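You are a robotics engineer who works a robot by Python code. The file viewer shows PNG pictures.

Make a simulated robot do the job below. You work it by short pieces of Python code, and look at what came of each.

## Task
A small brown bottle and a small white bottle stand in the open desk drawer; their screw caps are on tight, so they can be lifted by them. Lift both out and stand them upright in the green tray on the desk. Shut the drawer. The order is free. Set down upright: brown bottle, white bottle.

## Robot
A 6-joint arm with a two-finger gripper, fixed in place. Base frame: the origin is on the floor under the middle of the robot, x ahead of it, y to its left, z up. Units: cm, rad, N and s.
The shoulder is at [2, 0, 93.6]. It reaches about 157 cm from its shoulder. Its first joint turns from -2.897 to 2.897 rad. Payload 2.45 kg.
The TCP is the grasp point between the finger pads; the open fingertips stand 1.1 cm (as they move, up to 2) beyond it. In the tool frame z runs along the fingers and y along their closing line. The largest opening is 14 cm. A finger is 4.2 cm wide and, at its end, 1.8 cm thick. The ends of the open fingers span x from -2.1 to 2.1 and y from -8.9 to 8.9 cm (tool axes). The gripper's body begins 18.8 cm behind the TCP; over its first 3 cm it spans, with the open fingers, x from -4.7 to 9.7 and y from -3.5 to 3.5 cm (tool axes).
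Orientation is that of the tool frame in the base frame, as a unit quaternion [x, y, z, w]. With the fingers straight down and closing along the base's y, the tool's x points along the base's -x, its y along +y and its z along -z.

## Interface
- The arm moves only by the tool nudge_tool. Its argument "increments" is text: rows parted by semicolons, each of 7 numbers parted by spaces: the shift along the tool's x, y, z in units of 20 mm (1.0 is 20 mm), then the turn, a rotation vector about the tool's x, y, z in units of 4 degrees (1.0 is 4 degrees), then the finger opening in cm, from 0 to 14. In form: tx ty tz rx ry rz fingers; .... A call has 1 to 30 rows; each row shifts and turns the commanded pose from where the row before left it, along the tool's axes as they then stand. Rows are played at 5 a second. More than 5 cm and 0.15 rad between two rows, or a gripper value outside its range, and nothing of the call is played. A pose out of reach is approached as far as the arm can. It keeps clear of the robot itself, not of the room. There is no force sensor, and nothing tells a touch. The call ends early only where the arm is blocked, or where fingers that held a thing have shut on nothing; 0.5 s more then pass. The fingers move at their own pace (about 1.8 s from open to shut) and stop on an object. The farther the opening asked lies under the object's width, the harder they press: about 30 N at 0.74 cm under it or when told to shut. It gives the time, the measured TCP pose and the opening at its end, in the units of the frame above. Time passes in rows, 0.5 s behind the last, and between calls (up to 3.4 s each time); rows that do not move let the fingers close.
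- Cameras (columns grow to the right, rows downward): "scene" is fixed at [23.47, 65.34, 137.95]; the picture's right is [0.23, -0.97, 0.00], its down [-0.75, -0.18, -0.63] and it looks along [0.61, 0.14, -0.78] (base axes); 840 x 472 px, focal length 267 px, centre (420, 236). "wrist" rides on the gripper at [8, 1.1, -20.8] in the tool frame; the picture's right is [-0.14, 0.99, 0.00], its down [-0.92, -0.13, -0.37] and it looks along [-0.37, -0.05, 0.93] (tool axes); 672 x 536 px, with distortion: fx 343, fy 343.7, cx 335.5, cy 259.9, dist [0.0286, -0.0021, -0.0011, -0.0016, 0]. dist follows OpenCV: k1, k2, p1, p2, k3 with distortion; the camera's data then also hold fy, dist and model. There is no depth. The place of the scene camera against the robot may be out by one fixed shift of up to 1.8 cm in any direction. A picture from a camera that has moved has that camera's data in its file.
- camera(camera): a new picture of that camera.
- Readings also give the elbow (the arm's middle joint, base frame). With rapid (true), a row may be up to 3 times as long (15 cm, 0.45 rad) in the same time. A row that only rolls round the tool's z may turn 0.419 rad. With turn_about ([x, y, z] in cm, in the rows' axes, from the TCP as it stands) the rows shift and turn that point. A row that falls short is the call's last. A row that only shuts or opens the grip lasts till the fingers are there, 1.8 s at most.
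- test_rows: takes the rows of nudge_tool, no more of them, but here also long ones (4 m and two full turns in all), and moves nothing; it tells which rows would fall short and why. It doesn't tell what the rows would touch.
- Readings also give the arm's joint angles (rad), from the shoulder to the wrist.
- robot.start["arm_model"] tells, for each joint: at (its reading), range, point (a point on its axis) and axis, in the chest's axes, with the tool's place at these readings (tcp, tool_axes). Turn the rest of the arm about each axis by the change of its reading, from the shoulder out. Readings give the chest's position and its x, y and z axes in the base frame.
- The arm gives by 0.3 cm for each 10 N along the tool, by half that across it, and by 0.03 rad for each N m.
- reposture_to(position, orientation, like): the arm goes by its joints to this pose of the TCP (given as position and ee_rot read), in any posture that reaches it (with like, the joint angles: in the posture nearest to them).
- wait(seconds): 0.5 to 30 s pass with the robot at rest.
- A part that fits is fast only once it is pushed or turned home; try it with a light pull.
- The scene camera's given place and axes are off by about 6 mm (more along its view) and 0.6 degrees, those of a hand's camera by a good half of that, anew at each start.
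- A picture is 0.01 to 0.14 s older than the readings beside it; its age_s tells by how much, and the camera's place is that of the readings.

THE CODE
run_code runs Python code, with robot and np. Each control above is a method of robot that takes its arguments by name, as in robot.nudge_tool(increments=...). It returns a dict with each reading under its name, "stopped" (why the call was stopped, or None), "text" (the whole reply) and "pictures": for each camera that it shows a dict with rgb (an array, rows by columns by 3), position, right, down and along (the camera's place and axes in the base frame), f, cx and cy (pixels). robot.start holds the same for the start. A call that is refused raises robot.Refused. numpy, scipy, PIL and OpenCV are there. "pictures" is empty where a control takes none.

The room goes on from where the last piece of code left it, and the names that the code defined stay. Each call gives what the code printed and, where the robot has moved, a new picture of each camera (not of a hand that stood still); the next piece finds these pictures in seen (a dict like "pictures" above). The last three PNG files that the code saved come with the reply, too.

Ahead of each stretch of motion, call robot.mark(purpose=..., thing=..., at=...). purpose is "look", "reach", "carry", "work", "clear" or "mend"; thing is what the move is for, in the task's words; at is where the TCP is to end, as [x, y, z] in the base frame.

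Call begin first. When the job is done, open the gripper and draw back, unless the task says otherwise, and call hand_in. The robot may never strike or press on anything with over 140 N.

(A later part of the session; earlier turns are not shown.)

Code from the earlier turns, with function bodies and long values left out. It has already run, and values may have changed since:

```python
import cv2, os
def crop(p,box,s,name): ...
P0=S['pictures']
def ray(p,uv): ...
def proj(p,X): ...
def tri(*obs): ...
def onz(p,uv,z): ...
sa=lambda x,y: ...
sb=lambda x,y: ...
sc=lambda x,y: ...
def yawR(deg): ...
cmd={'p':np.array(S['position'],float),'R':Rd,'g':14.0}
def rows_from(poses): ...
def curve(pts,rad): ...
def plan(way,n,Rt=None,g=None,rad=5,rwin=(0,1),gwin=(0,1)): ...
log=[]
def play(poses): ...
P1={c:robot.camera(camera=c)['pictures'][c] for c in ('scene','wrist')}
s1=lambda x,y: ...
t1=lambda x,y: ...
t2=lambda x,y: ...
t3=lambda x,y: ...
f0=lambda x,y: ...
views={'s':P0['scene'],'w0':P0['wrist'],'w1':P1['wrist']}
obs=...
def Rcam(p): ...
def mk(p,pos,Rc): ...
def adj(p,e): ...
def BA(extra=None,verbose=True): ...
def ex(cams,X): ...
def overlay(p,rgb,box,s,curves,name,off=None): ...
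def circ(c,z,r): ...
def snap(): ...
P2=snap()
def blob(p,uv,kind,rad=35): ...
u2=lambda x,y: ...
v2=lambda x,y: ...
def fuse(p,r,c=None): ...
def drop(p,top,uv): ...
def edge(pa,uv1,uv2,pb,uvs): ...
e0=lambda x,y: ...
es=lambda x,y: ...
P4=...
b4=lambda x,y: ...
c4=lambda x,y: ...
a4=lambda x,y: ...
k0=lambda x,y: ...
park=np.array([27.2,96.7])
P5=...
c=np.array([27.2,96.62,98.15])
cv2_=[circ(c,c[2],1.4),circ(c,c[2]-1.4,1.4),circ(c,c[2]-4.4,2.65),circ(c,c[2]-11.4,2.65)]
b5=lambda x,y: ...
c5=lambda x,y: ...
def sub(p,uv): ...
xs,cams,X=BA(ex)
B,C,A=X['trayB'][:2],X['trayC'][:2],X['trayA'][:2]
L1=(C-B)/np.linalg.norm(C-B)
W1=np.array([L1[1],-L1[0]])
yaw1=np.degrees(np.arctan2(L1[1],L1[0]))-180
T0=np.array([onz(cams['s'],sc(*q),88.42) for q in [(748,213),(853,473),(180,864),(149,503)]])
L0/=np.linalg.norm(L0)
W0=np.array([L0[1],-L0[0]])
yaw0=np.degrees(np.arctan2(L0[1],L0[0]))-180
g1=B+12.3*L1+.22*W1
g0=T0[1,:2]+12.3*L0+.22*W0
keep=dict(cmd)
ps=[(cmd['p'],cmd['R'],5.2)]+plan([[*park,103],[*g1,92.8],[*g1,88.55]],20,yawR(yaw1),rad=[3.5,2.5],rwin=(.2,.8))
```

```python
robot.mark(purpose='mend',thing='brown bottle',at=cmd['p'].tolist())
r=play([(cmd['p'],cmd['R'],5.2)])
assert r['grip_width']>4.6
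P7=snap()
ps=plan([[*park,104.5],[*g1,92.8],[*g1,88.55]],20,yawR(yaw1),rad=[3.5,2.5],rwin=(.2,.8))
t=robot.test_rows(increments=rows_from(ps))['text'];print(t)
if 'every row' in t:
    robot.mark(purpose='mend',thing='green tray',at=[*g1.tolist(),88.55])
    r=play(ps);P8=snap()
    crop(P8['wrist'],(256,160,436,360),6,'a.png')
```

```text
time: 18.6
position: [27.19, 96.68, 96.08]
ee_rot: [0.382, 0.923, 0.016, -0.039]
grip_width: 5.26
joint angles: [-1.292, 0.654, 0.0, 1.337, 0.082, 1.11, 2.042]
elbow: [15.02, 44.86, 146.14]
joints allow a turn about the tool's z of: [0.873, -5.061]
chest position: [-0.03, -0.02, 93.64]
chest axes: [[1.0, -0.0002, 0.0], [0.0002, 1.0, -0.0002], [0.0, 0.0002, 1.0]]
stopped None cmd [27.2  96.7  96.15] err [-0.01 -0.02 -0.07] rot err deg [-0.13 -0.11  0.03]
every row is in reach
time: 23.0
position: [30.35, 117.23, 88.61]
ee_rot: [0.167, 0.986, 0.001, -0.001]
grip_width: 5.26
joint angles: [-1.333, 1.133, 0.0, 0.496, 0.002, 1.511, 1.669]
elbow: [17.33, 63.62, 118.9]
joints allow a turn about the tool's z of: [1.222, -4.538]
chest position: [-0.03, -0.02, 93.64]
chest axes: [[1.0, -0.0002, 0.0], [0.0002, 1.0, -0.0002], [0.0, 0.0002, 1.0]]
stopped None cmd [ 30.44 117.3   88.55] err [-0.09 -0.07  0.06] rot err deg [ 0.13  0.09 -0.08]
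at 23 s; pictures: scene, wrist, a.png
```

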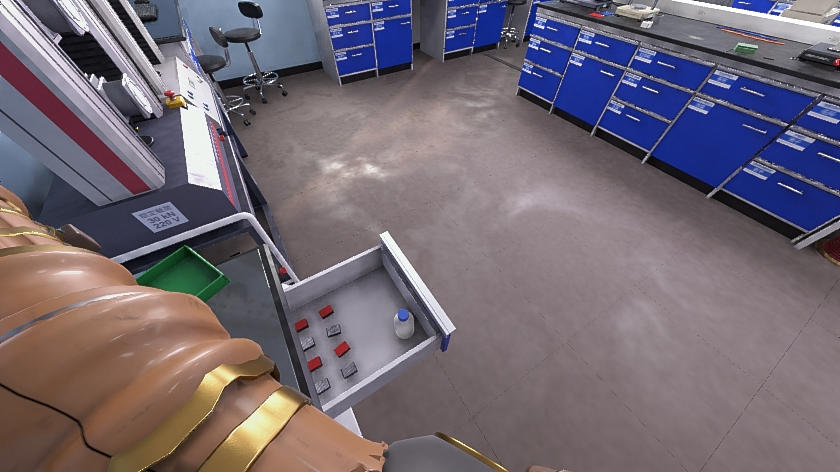

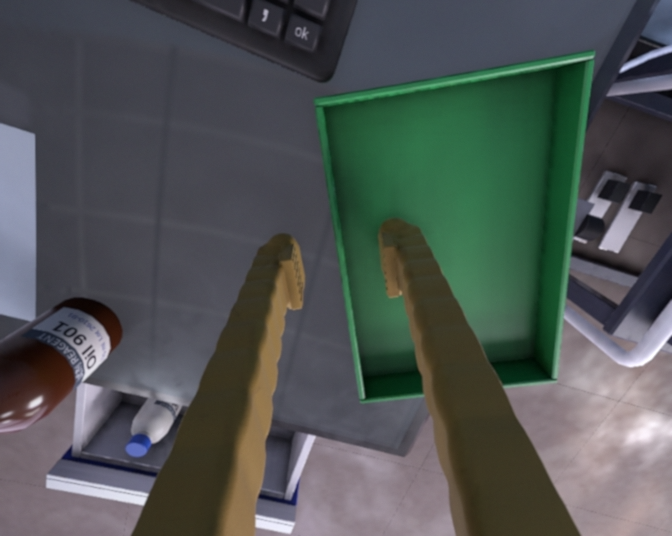

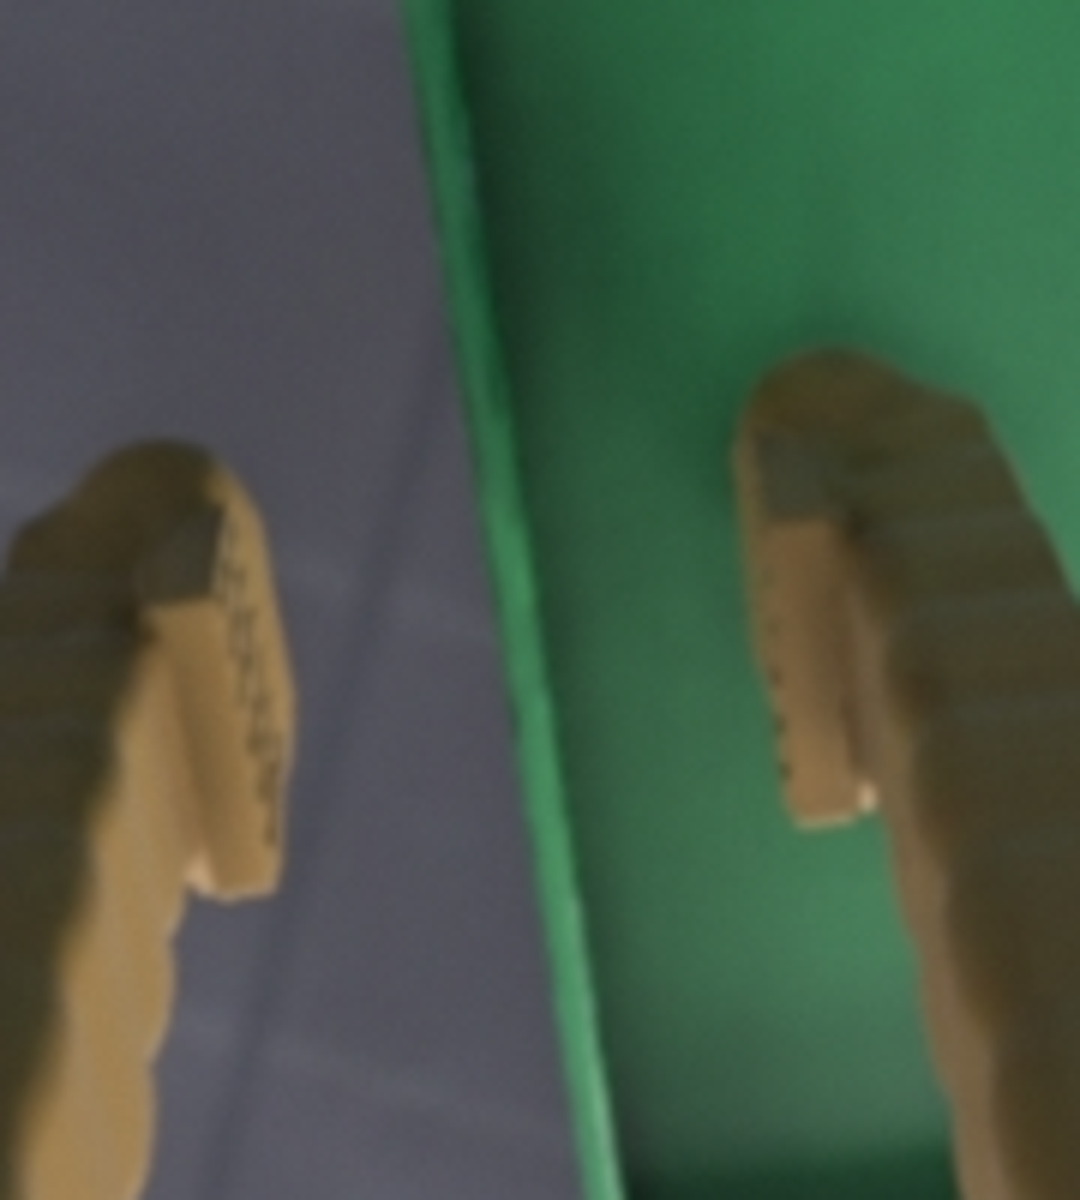

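```python
r8=log[-1];c8=cmd['p'].copy()
robot.mark(purpose='mend',thing='green tray',at=[*g0.tolist(),88.6])
r=play([(cmd['p'],cmd['R'],0.0)])
if r['grip_width']<1.0:
    ps=plan([[*g0,88.6]],13,yawR(yaw0))
    r=play(ps)
P9=snap()
w9=adj(fuse(P9['wrist'],log[-1],cmd['p']),xs[6:12])
overlay(w9,P9['wrist']['rgb'],(0,0,672,536),2,[list(T0)+[T0[0]],circ(park,96.95,1.45),circ(park,85.45,2.65)],'a.png')
```

```text
time: 24.4
position: [30.37, 117.27, 88.63]
ee_rot: [0.167, 0.986, 0.001, -0.001]
grip_width: 0.4
joint angles: [-1.333, 1.134, 0.0, 0.49, 0.002, 1.515, 1.669]
elbow: [17.31, 63.49, 118.96]
joints allow a turn about the tool's z of: [1.222, -4.538]
chest position: [-0.03, -0.02, 93.64]
chest axes: [[1.0, -0.0002, 0.0], [0.0002, 1.0, -0.0002], [0.0, 0.0002, 1.0]]
stopped None cmd [ 30.44 117.3   88.55] err [-0.07 -0.03  0.08] rot err deg [ 0.13  0.09 -0.08]
time: 27.2
position: [27.09, 106.11, 88.78]
ee_rot: [0.338, 0.941, 0.001, -0.002]
grip_width: 0.4
joint angles: [-1.339, 0.853, 0.0, 1.086, 0.005, 1.199, 2.026]
elbow: [15.02, 54.73, 136.13]
joints allow a turn about the tool's z of: [0.873, -4.887]
chest position: [-0.03, -0.02, 93.64]
chest axes: [[1.0, -0.0002, 0.0], [0.0002, 1.0, -0.0002], [0.0, 0.0002, 1.0]]
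stopped None cmd [ 27.   106.28  88.6 ] err [ 0.09 -0.17  0.18] rot err deg [0.19 0.18 0.04]
at 27 s; pictures: scene, wrist, a.png
```

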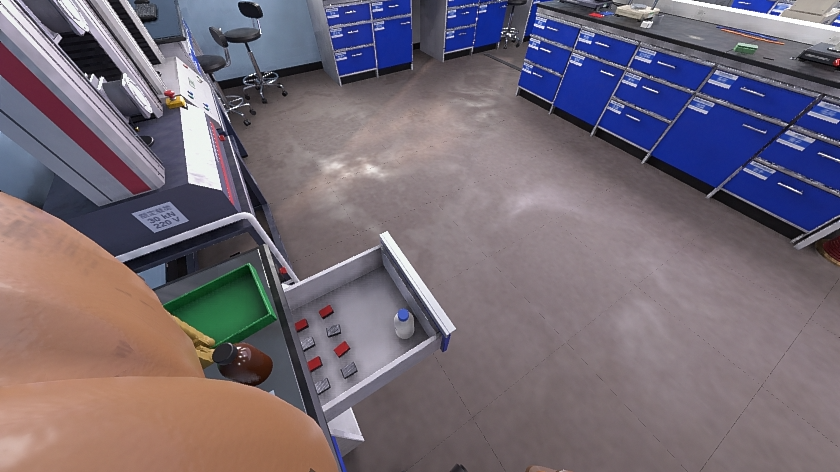

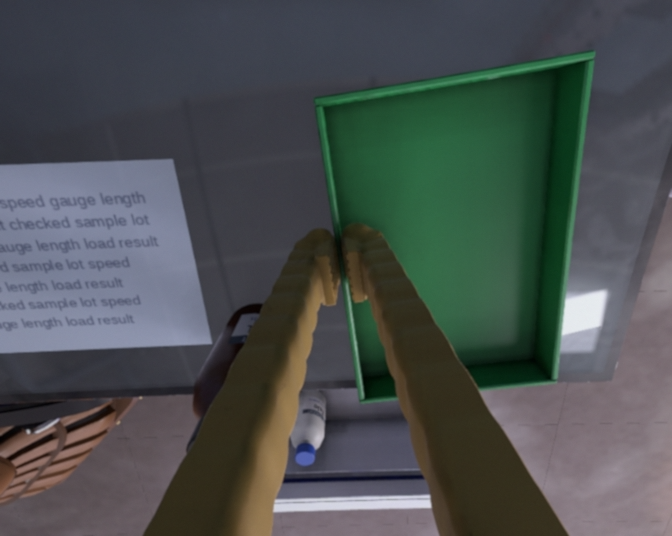

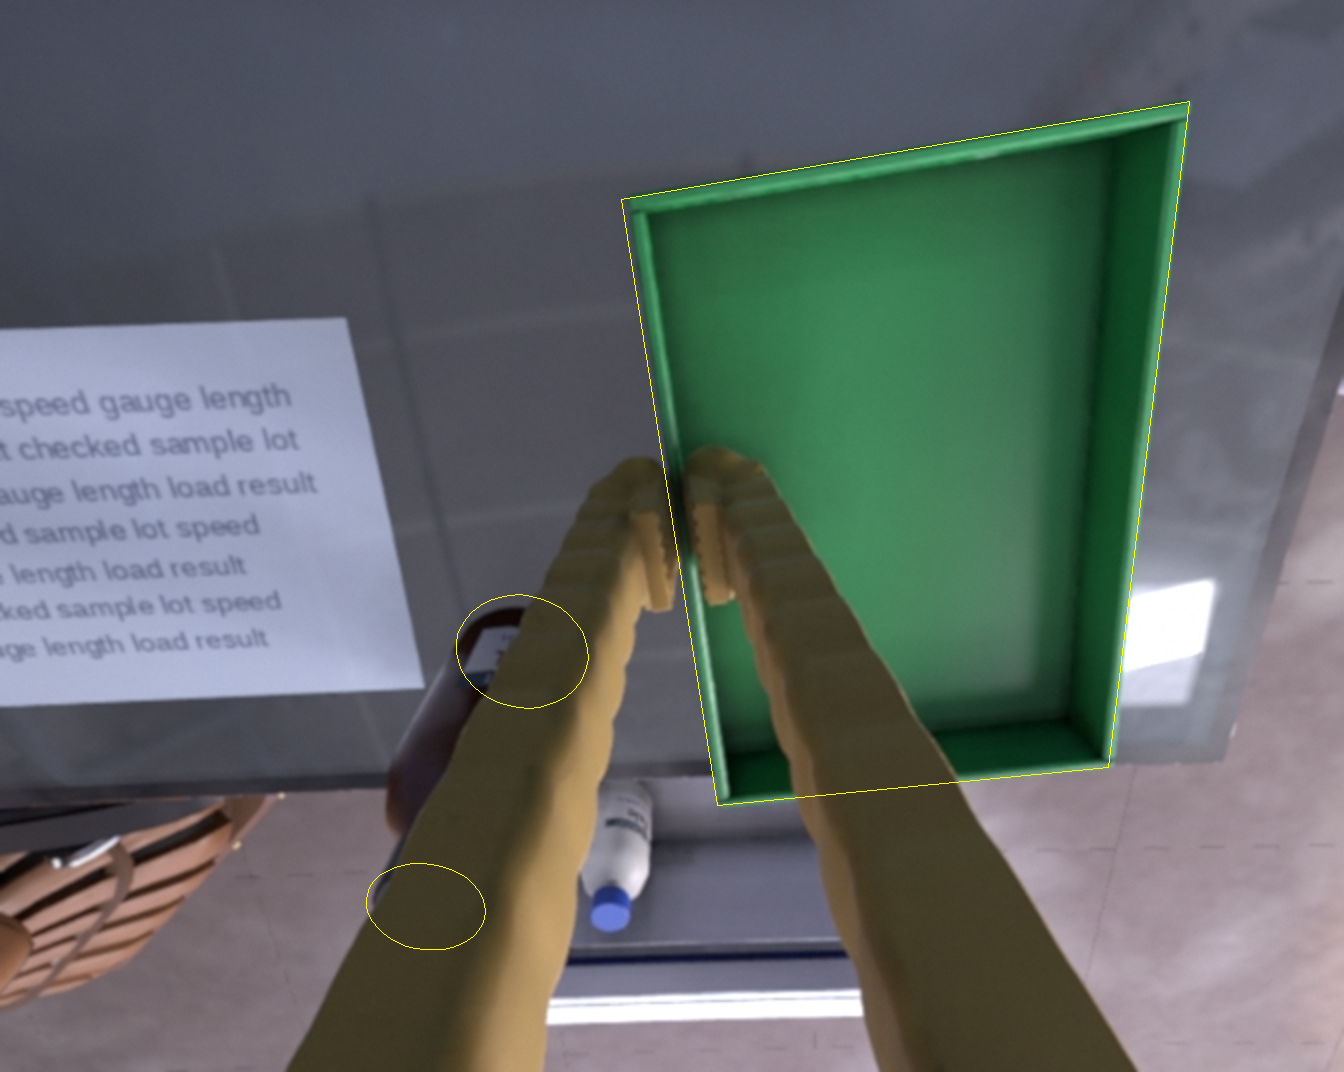

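```python
cvp=[circ(park,96.95,1.45),circ(park,85.6,2.65)]
overlay(cams['s'],P9['scene']['rgb'],(200,320,290,400),12,cvp,'a.png')
w7=adj(fuse(P7['wrist'],log[-4],[27.2,96.7,96.15]),xs[6:12])
overlay(w7,P7['wrist']['rgb'],(256,160,436,360),6,cvp,'b.png')
Ai=onz(w9,b4(1105,758),88.42);print(Ai,drop(w9,Ai,b4(1071,720)))
Ai=onz(w9,b4(1174,121),88.42);print(Ai,drop(w9,Ai,b4(1114,138)))
```

```text
[ 45.47 109.79  88.42] [ 45.47 109.75  86.16]
[ 29.22 123.14  88.42] [ 29.25 123.12  85.8 ]
at 27 s; pictures: a.png, b.png
```

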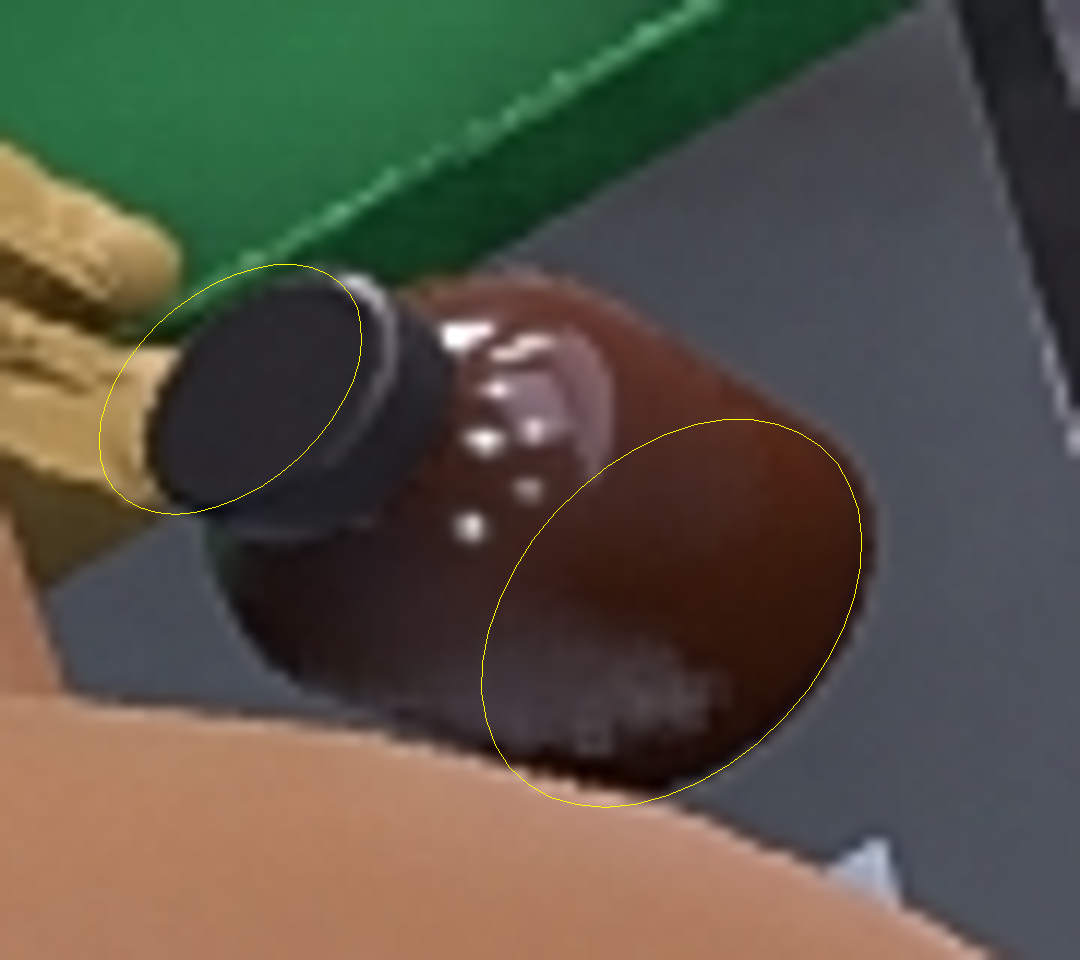

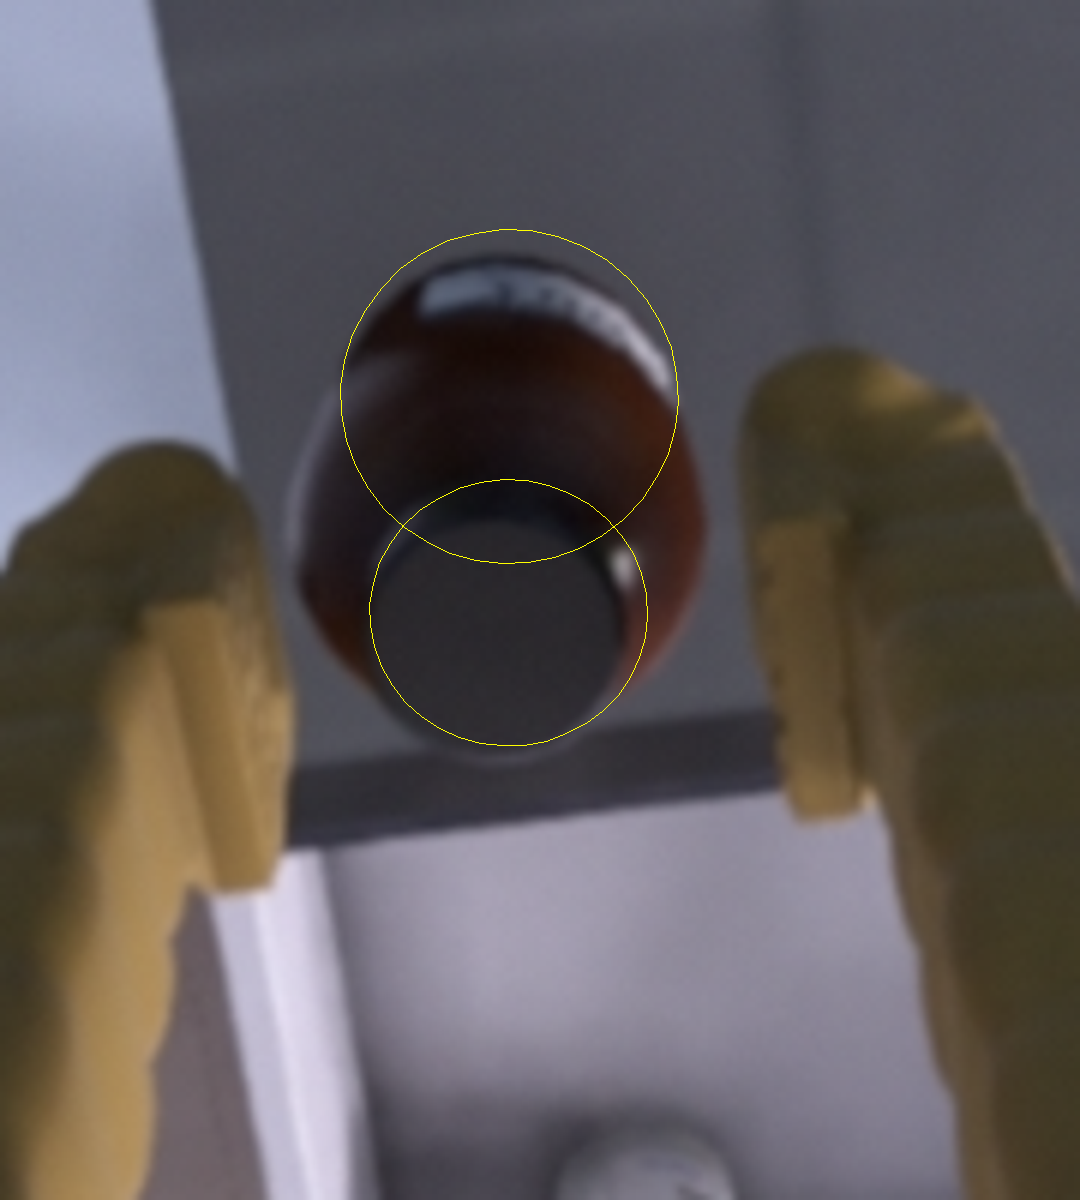

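```python
capb,e=tri((cams['s'],(200+272/12,320+396/12)),(w7,(256+498/6-.5,160+641/6-.5)));print(capb,e)
assert np.linalg.norm(capb-[*park,96.8])<0.8
robot.mark(purpose='mend',thing='green tray',at=cmd['p'].tolist())
r=play([(cmd['p'],cmd['R'],3.0)])
assert r['grip_width']>2.3
tgt=[capb[0],capb[1],96.35]
robot.mark(purpose='mend',thing='brown bottle',at=[float(v) for v in tgt])
ps=plan([[*g0,102],[*capb[:2],102],tgt],16,g=5.2,rad=[3.5,3.5],gwin=(.1,.5))
r=play(ps);P10=snap()
crop(P10['wrist'],(256,160,436,360),6,'a.png')
```

```text
[27.28 96.34 96.7 ] [0.04 0.04]
time: 28.2
position: [27.0, 106.2, 88.42]
ee_rot: [0.338, 0.941, 0.001, -0.002]
grip_width: 3.01
joint angles: [-1.339, 0.855, 0.0, 1.084, 0.005, 1.201, 2.026]
elbow: [15.15, 54.66, 135.83]
joints allow a turn about the tool's z of: [0.873, -4.887]
chest position: [-0.03, -0.02, 93.64]
chest axes: [[1.0, -0.0002, 0.0], [0.0002, 1.0, -0.0002], [0.0, 0.0002, 1.0]]
stopped None cmd [ 27.   106.28  88.6 ] err [-0.   -0.08 -0.18] rot err deg [0.19 0.18 0.04]
time: 31.7
position: [27.31, 96.2, 96.26]
ee_rot: [0.338, 0.941, 0.0, 0.0]
grip_width: 5.19
joint angles: [-1.312, 0.665, 0.0, 1.312, 0.002, 1.162, 2.002]
elbow: [14.3, 45.42, 145.71]
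joints allow a turn about the tool's z of: [0.873, -4.887]
chest position: [-0.03, -0.02, 93.64]
chest axes: [[1.0, -0.0002, 0.0], [0.0002, 1.0, -0.0002], [0.0, 0.0002, 1.0]]
stopped None cmd [27.28 96.34 96.35] err [ 0.03 -0.14 -0.09] rot err deg [-0.   -0.    0.04]
at 32 s; pictures: scene, wrist, a.png
```

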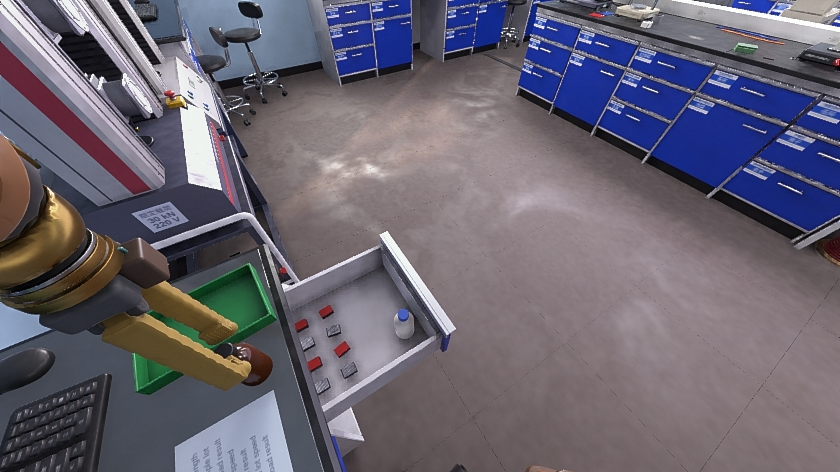

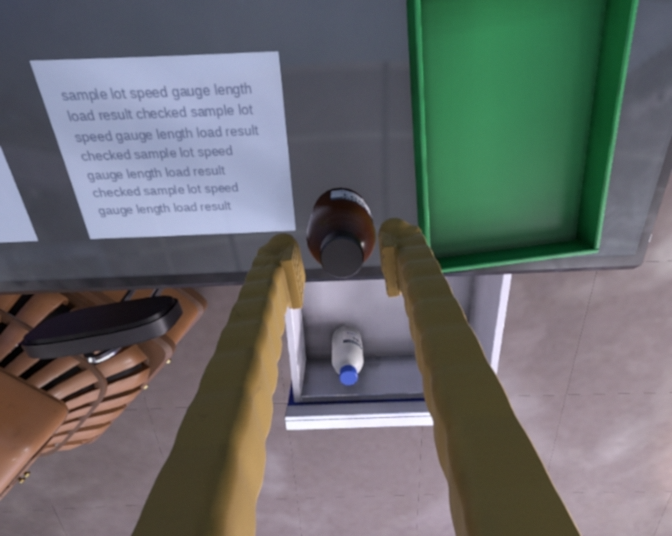

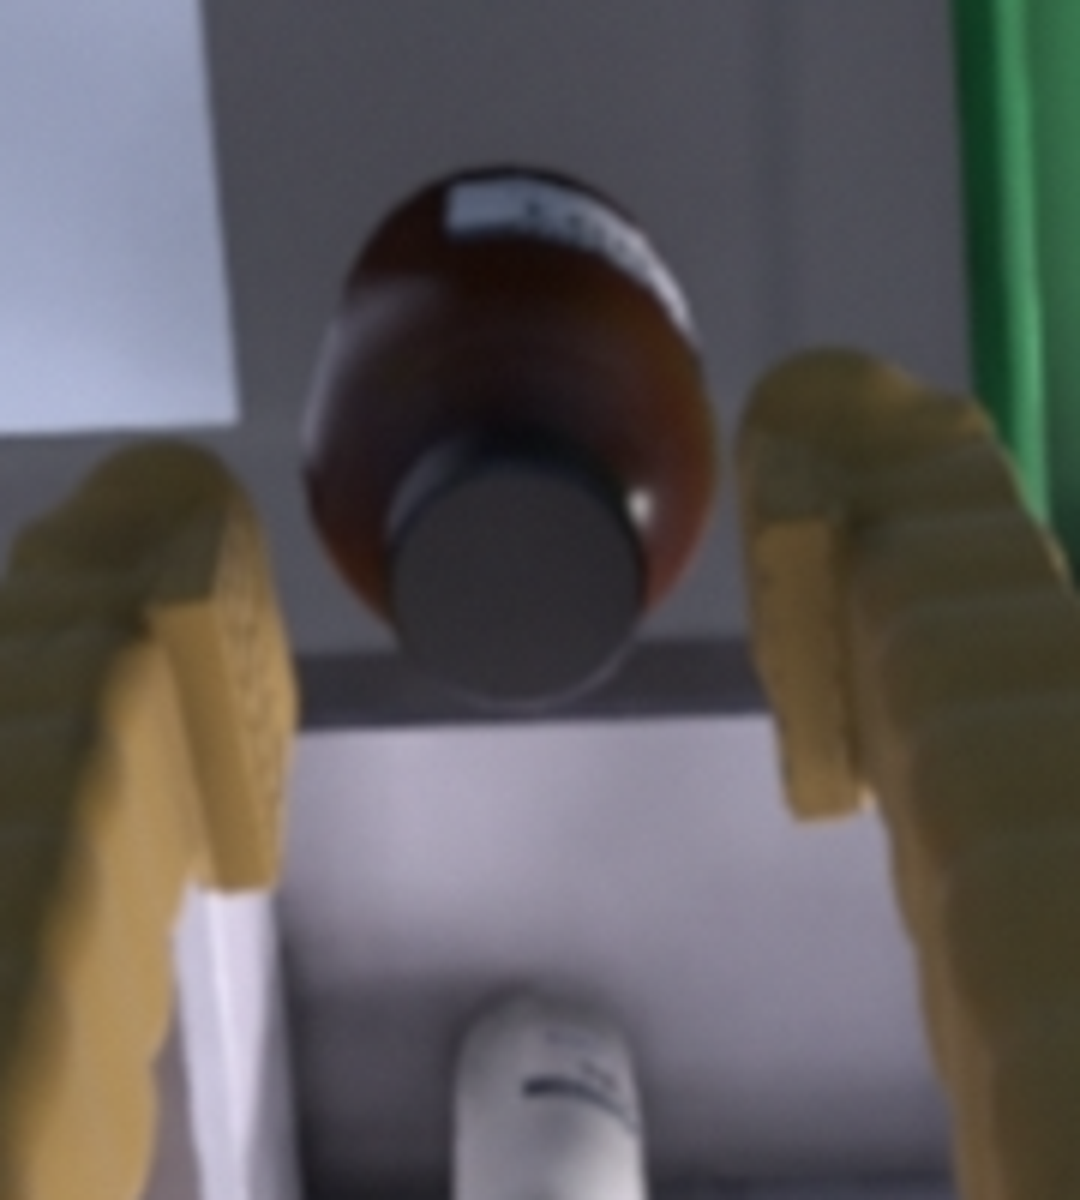

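```python
r=play([(cmd['p'],cmd['R'],0.0)])
assert 2.4<r['grip_width']<3.3
tc=T0.mean(0)[:2];pb=tc+4.3*L0-.4*W0;pw=tc-4.3*L0-.2*W0;print(pb,pw)
ps=plan([[*cmd['p'][:2],103],[*pb,103],[*pb,96.6]],18,rad=[4,3.8])
t=robot.test_rows(increments=rows_from(ps))['text'];print(t)
if 'every row' in t:
    robot.mark(purpose='carry',thing='brown bottle',at=[*pb.tolist(),96.6])
    r=play(ps);P11=snap()
    crop(P11['wrist'],(256,160,436,360),6,'a.png')
```

```text
time: 33.3
position: [27.35, 96.17, 96.27]
ee_rot: [0.338, 0.941, 0.0, -0.001]
grip_width: 2.82
joint angles: [-1.312, 0.665, 0.0, 1.312, 0.003, 1.164, 2.0]
elbow: [14.3, 45.42, 145.71]
joints allow a turn about the tool's z of: [0.873, -4.887]
chest position: [-0.03, -0.02, 93.64]
chest axes: [[1.0, -0.0002, 0.0], [0.0002, 1.0, -0.0002], [0.0, 0.0002, 1.0]]
stopped None cmd [27.28 96.34 96.35] err [ 0.07 -0.17 -0.08] rot err deg [0.04 0.11 0.04]
[ 29.18 113.31] [ 35.94 107.99]
every row is in reach
time: 37.1
position: [29.24, 113.47, 96.91]
ee_rot: [0.337, 0.941, 0.001, -0.002]
grip_width: 2.82
joint angles: [-1.335, 0.993, 0.0, 0.644, 0.003, 1.499, 2.025]
elbow: [16.38, 59.32, 127.88]
joints allow a turn about the tool's z of: [0.873, -4.887]
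chest position: [-0.03, -0.02, 93.64]
chest axes: [[1.0, -0.0002, 0.0], [0.0002, 1.0, -0.0002], [0.0, 0.0002, 1.0]]
stopped None cmd [ 29.18 113.31  96.6 ] err [0.06 0.16 0.31] rot err deg [0.19 0.18 0.15]
at 37 s; pictures: scene, wrist, a.png
```

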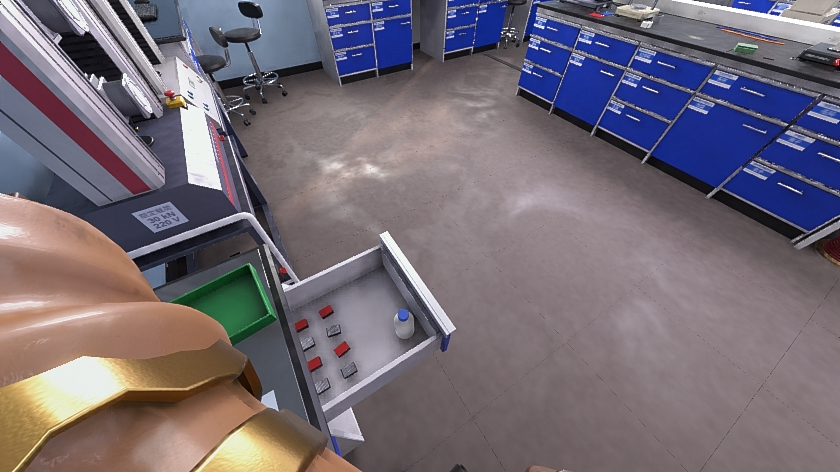

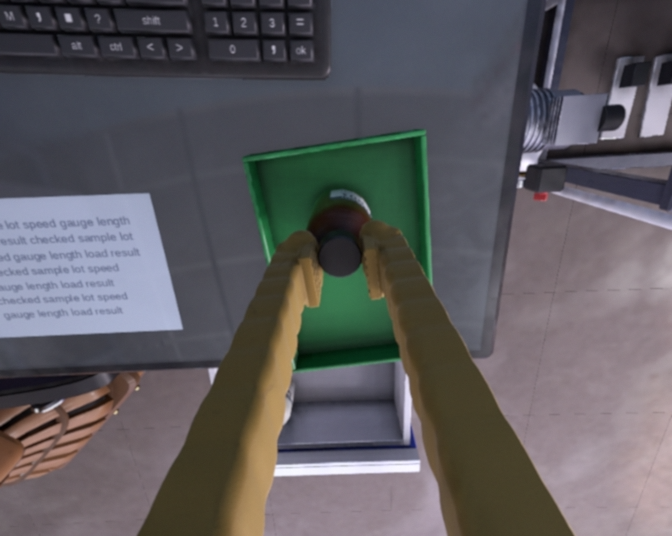

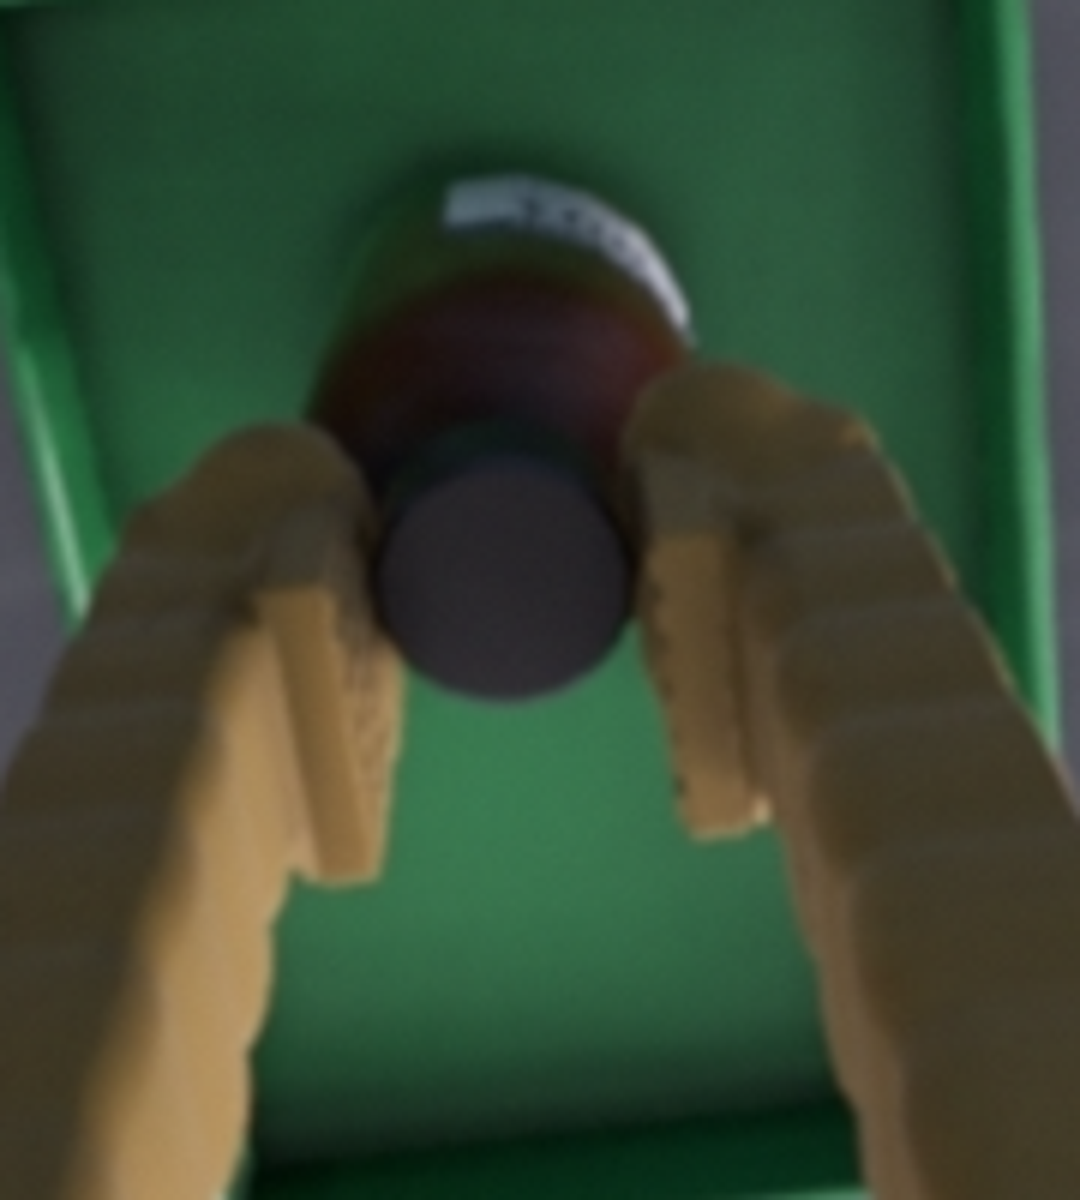

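```python
robot.mark(purpose='clear',thing='brown bottle',at=cmd['p'].tolist())
r=play([(cmd['p'],cmd['R'],5.2)])
assert r['grip_width']>4.6
P12=snap()
capw=X['bluecap'];tgt=[float(capw[0]),float(capw[1]),72.95]
ps=plan([[*pb,105],[*capw[:2],88],tgt],24,rad=[3.5,8])
t=robot.test_rows(increments=rows_from(ps))['text'];print(t)
if 'every row' in t:
    robot.mark(purpose='reach',thing='white bottle',at=tgt)
    r=play(ps);P13=snap()
    crop(P13['wrist'],(256,160,436,360),6,'a.png')
    crop(P13['scene'],(100,220,340,420),5,'b.png')
```

```text
time: 38.1
position: [29.2, 113.37, 96.68]
ee_rot: [0.337, 0.941, 0.0, -0.003]
grip_width: 5.19
joint angles: [-1.335, 0.995, 0.0, 0.648, 0.003, 1.499, 2.025]
elbow: [16.2, 59.51, 127.71]
joints allow a turn about the tool's z of: [0.873, -4.887]
chest position: [-0.03, -0.02, 93.64]
chest axes: [[1.0, -0.0002, 0.0], [0.0002, 1.0, -0.0002], [0.0, 0.0002, 1.0]]
stopped None cmd [ 29.18 113.31  96.6 ] err [0.02 0.06 0.08] rot err deg [0.12 0.32 0.15]
every row is in reach
time: 43.3
position: [48.25, 75.93, 72.91]
ee_rot: [0.337, 0.941, 0.0, -0.002]
grip_width: 5.19
joint angles: [-1.021, 0.709, 0.0, 1.723, 0.007, 0.71, 1.707]
elbow: [27.7, 41.99, 143.81]
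joints allow a turn about the tool's z of: [1.222, -4.712]
chest position: [-0.02, -0.02, 93.64]
chest axes: [[1.0, -0.0002, -0.0001], [0.0002, 1.0, -0.0002], [0.0001, 0.0002, 1.0]]
stopped None cmd [48.22 75.78 72.95] err [ 0.03  0.15 -0.04] rot err deg [0.08 0.22 0.15]
at 43 s; pictures: scene, wrist, a.png, b.png
```

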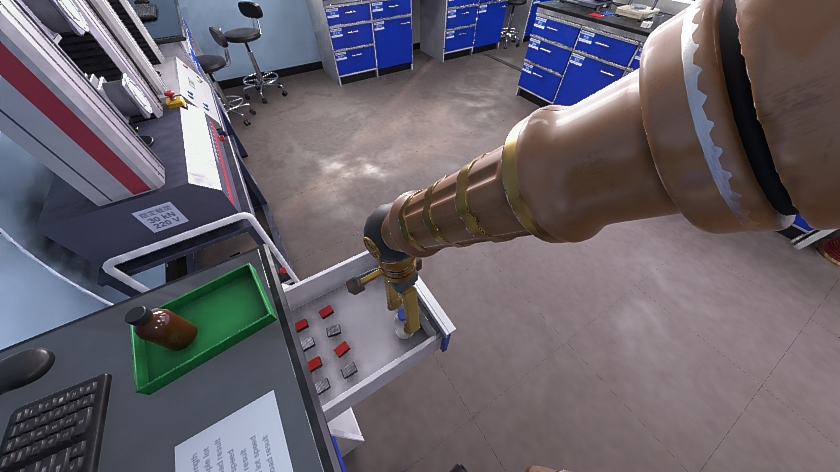

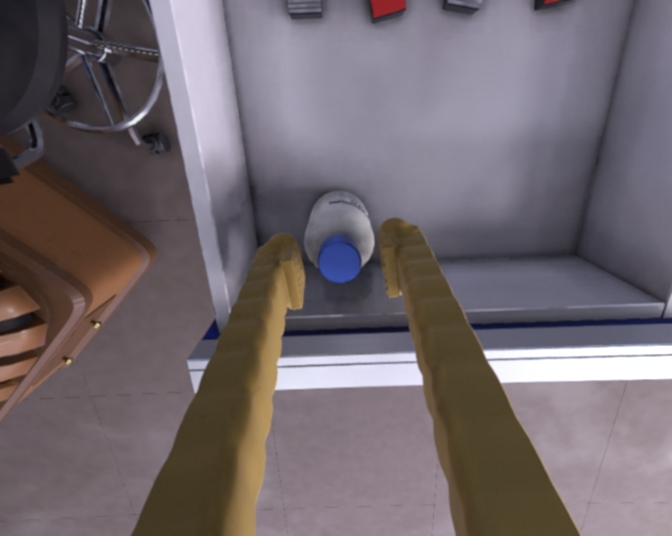

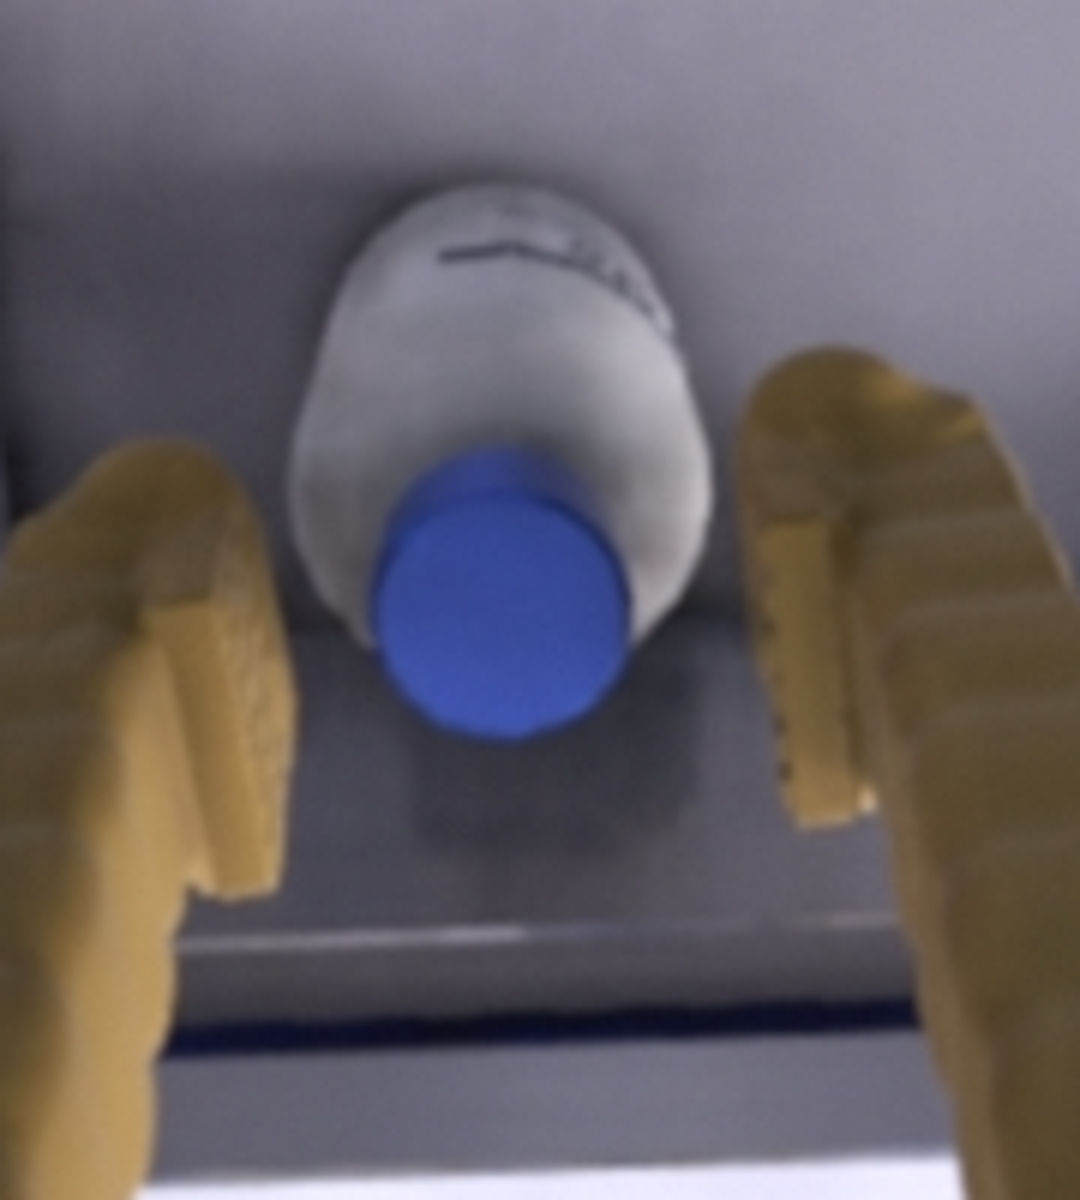

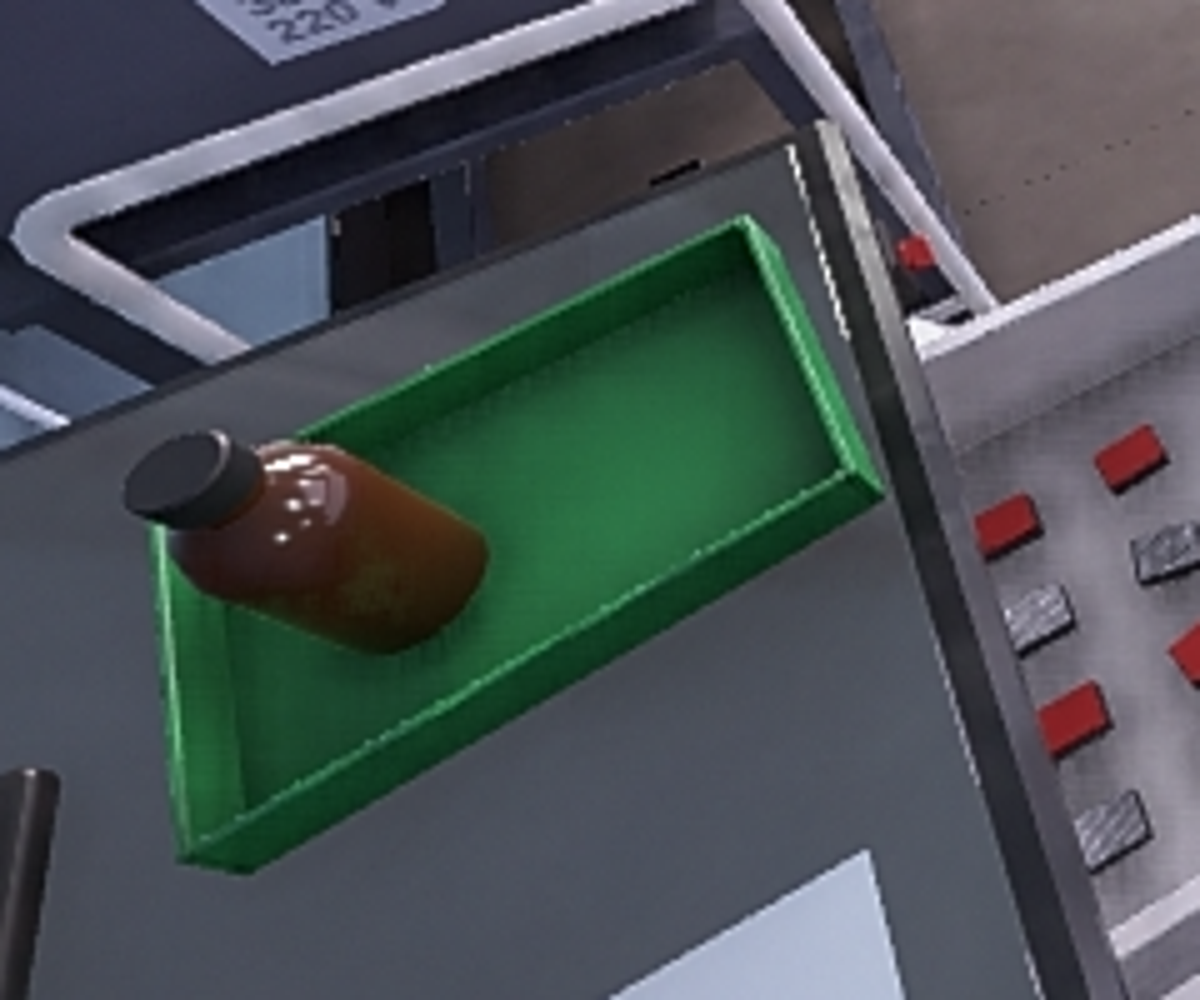

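```python
r=play([(cmd['p'],cmd['R'],0.0)])
assert 2.4<r['grip_width']<3.3
ps=plan([[*cmd['p'][:2],103.5],[*pw,103.5],[*pw,96.75]],28,rad=[15,3.8])
t=robot.test_rows(increments=rows_from(ps))['text'];print(t)
if 'every row' in t:
    robot.mark(purpose='carry',thing='white bottle',at=[*pw.tolist(),96.75])
    r=play(ps);P14=snap()
    crop(P14['wrist'],(256,160,436,360),6,'a.png')
```

```text
time: 44.9
position: [48.28, 75.94, 72.91]
ee_rot: [0.337, 0.941, 0.0, -0.002]
grip_width: 2.84
joint angles: [-1.021, 0.71, 0.0, 1.721, 0.007, 0.71, 1.707]
elbow: [27.7, 41.99, 143.81]
joints allow a turn about the tool's z of: [1.222, -4.712]
chest position: [-0.02, -0.02, 93.64]
chest axes: [[1.0, -0.0002, -0.0001], [0.0002, 1.0, -0.0002], [0.0001, 0.0002, 1.0]]
stopped None cmd [48.22 75.78 72.95] err [ 0.06  0.16 -0.04] rot err deg [0.08 0.22 0.15]
every row is in reach
time: 50.8
position: [36.08, 107.89, 96.97]
ee_rot: [0.339, 0.941, -0.002, 0.0]
grip_width: 2.84
joint angles: [-1.265, 0.908, 0.0, 0.82, 0.0, 1.417, 1.955]
elbow: [19.86, 55.3, 132.88]
joints allow a turn about the tool's z of: [1.047, -4.887]
chest position: [-0.03, -0.02, 93.64]
chest axes: [[1.0, -0.0002, -0.0001], [0.0002, 1.0, -0.0002], [0.0001, 0.0002, 1.0]]
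stopped None cmd [ 35.94 107.99  96.75] err [ 0.14 -0.1   0.22] rot err deg [-0.22  0.08 -0.06]
at 51 s; pictures: scene, wrist, a.png
```

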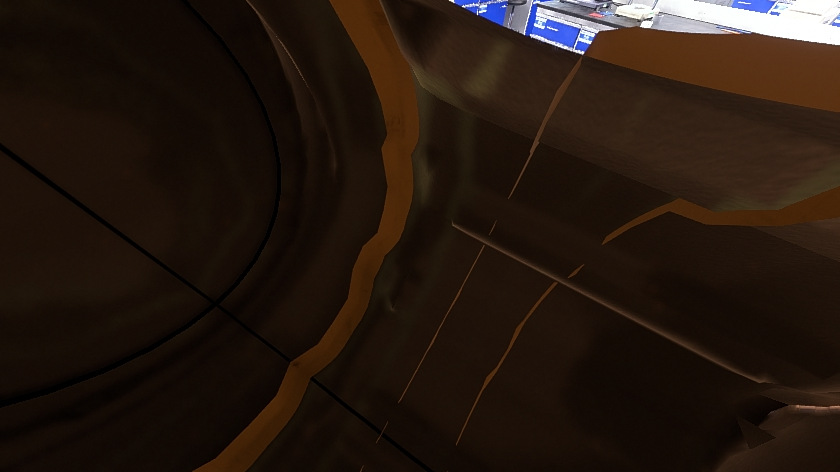

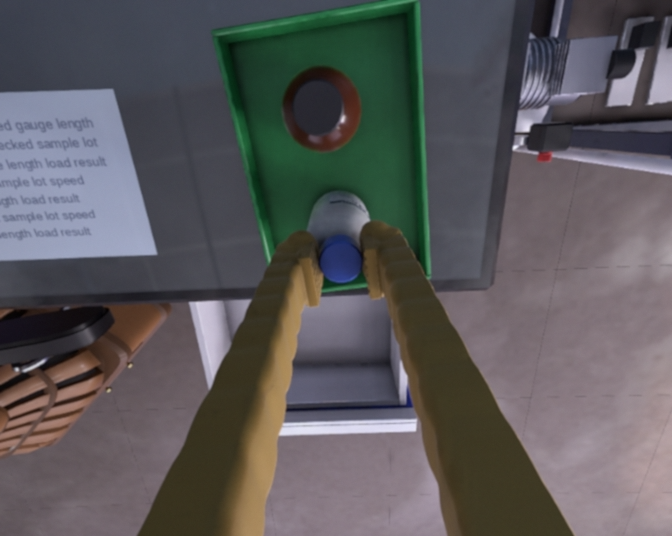

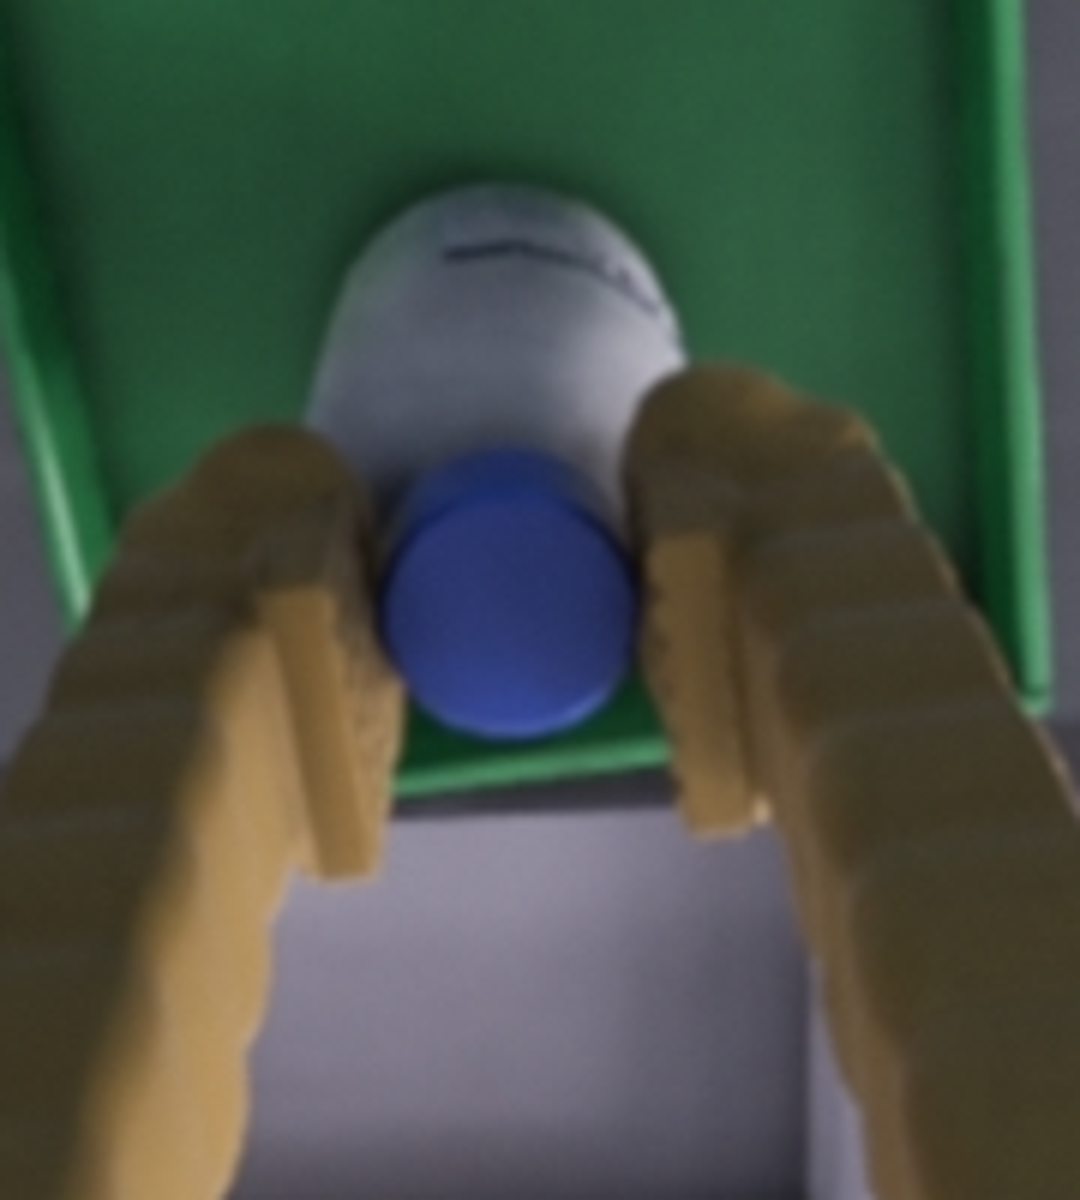

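```python
av=np.array([1,1,0])/2**.5;nv=np.array([-1,1,0])/2**.5
an=lambda P:np.array([np.dot(P,av),np.dot(P,nv),P[2]])
W=lambda a,n,z:a*av+n*nv+np.array([0,0,z])
for k in('fAo','fAi','fBo','fBi'):print(k,an(X[k]))
cs=lambda x,y:(290+x/10,380+y/10)
for q in[(745,608),(718,558),(612,272)]:print('floor',an(onz(cams['s'],cs(*q),0)))
for q in[(420,555),(440,490),(545,580)]:print('side edge at z',[an(onz(cams['s'],cs(*q),z)) for z in(30,45,60)])
print('front bottom',an(drop(cams['s'],X['fBi'],sa(905,668))),an(drop(cams['s'],X['fBi'],sa(917,685))))
crop(P1['wrist'],(130,0,330,110),6,'a.png')
crop(P2['wrist'],(80,0,280,110),6,'b.png')
crop(P0['scene'],(425,310,475,365),16,'c.png')
```

```text
fAo [112.82  10.8   74.9 ]
fAi [112.89  13.41  74.79]
fBo [77.3  10.76 74.8 ]
fBi [77.33 13.47 74.79]
floor [77.43 47.53  0.  ]
floor [79.53 47.8   0.  ]
floor [91.23 47.64  0.  ]
side edge at z [array([80.99, 52.15, 30.  ]), array([78.42, 49.1 , 45.  ]), array([75.86, 46.05, 60.  ])]
side edge at z [array([82.28, 51.  , 30.  ]), array([79.54, 48.11, 45.  ]), array([76.8 , 45.21, 60.  ])]
side edge at z [array([78.25, 48.95, 30.  ]), array([76.06, 46.34, 45.  ]), array([73.88, 43.73, 60.  ])]
front bottom [77.85 13.95 63.37] [77.25 13.39 61.01]
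at 51 s; pictures: a.png, b.png, c.png
```

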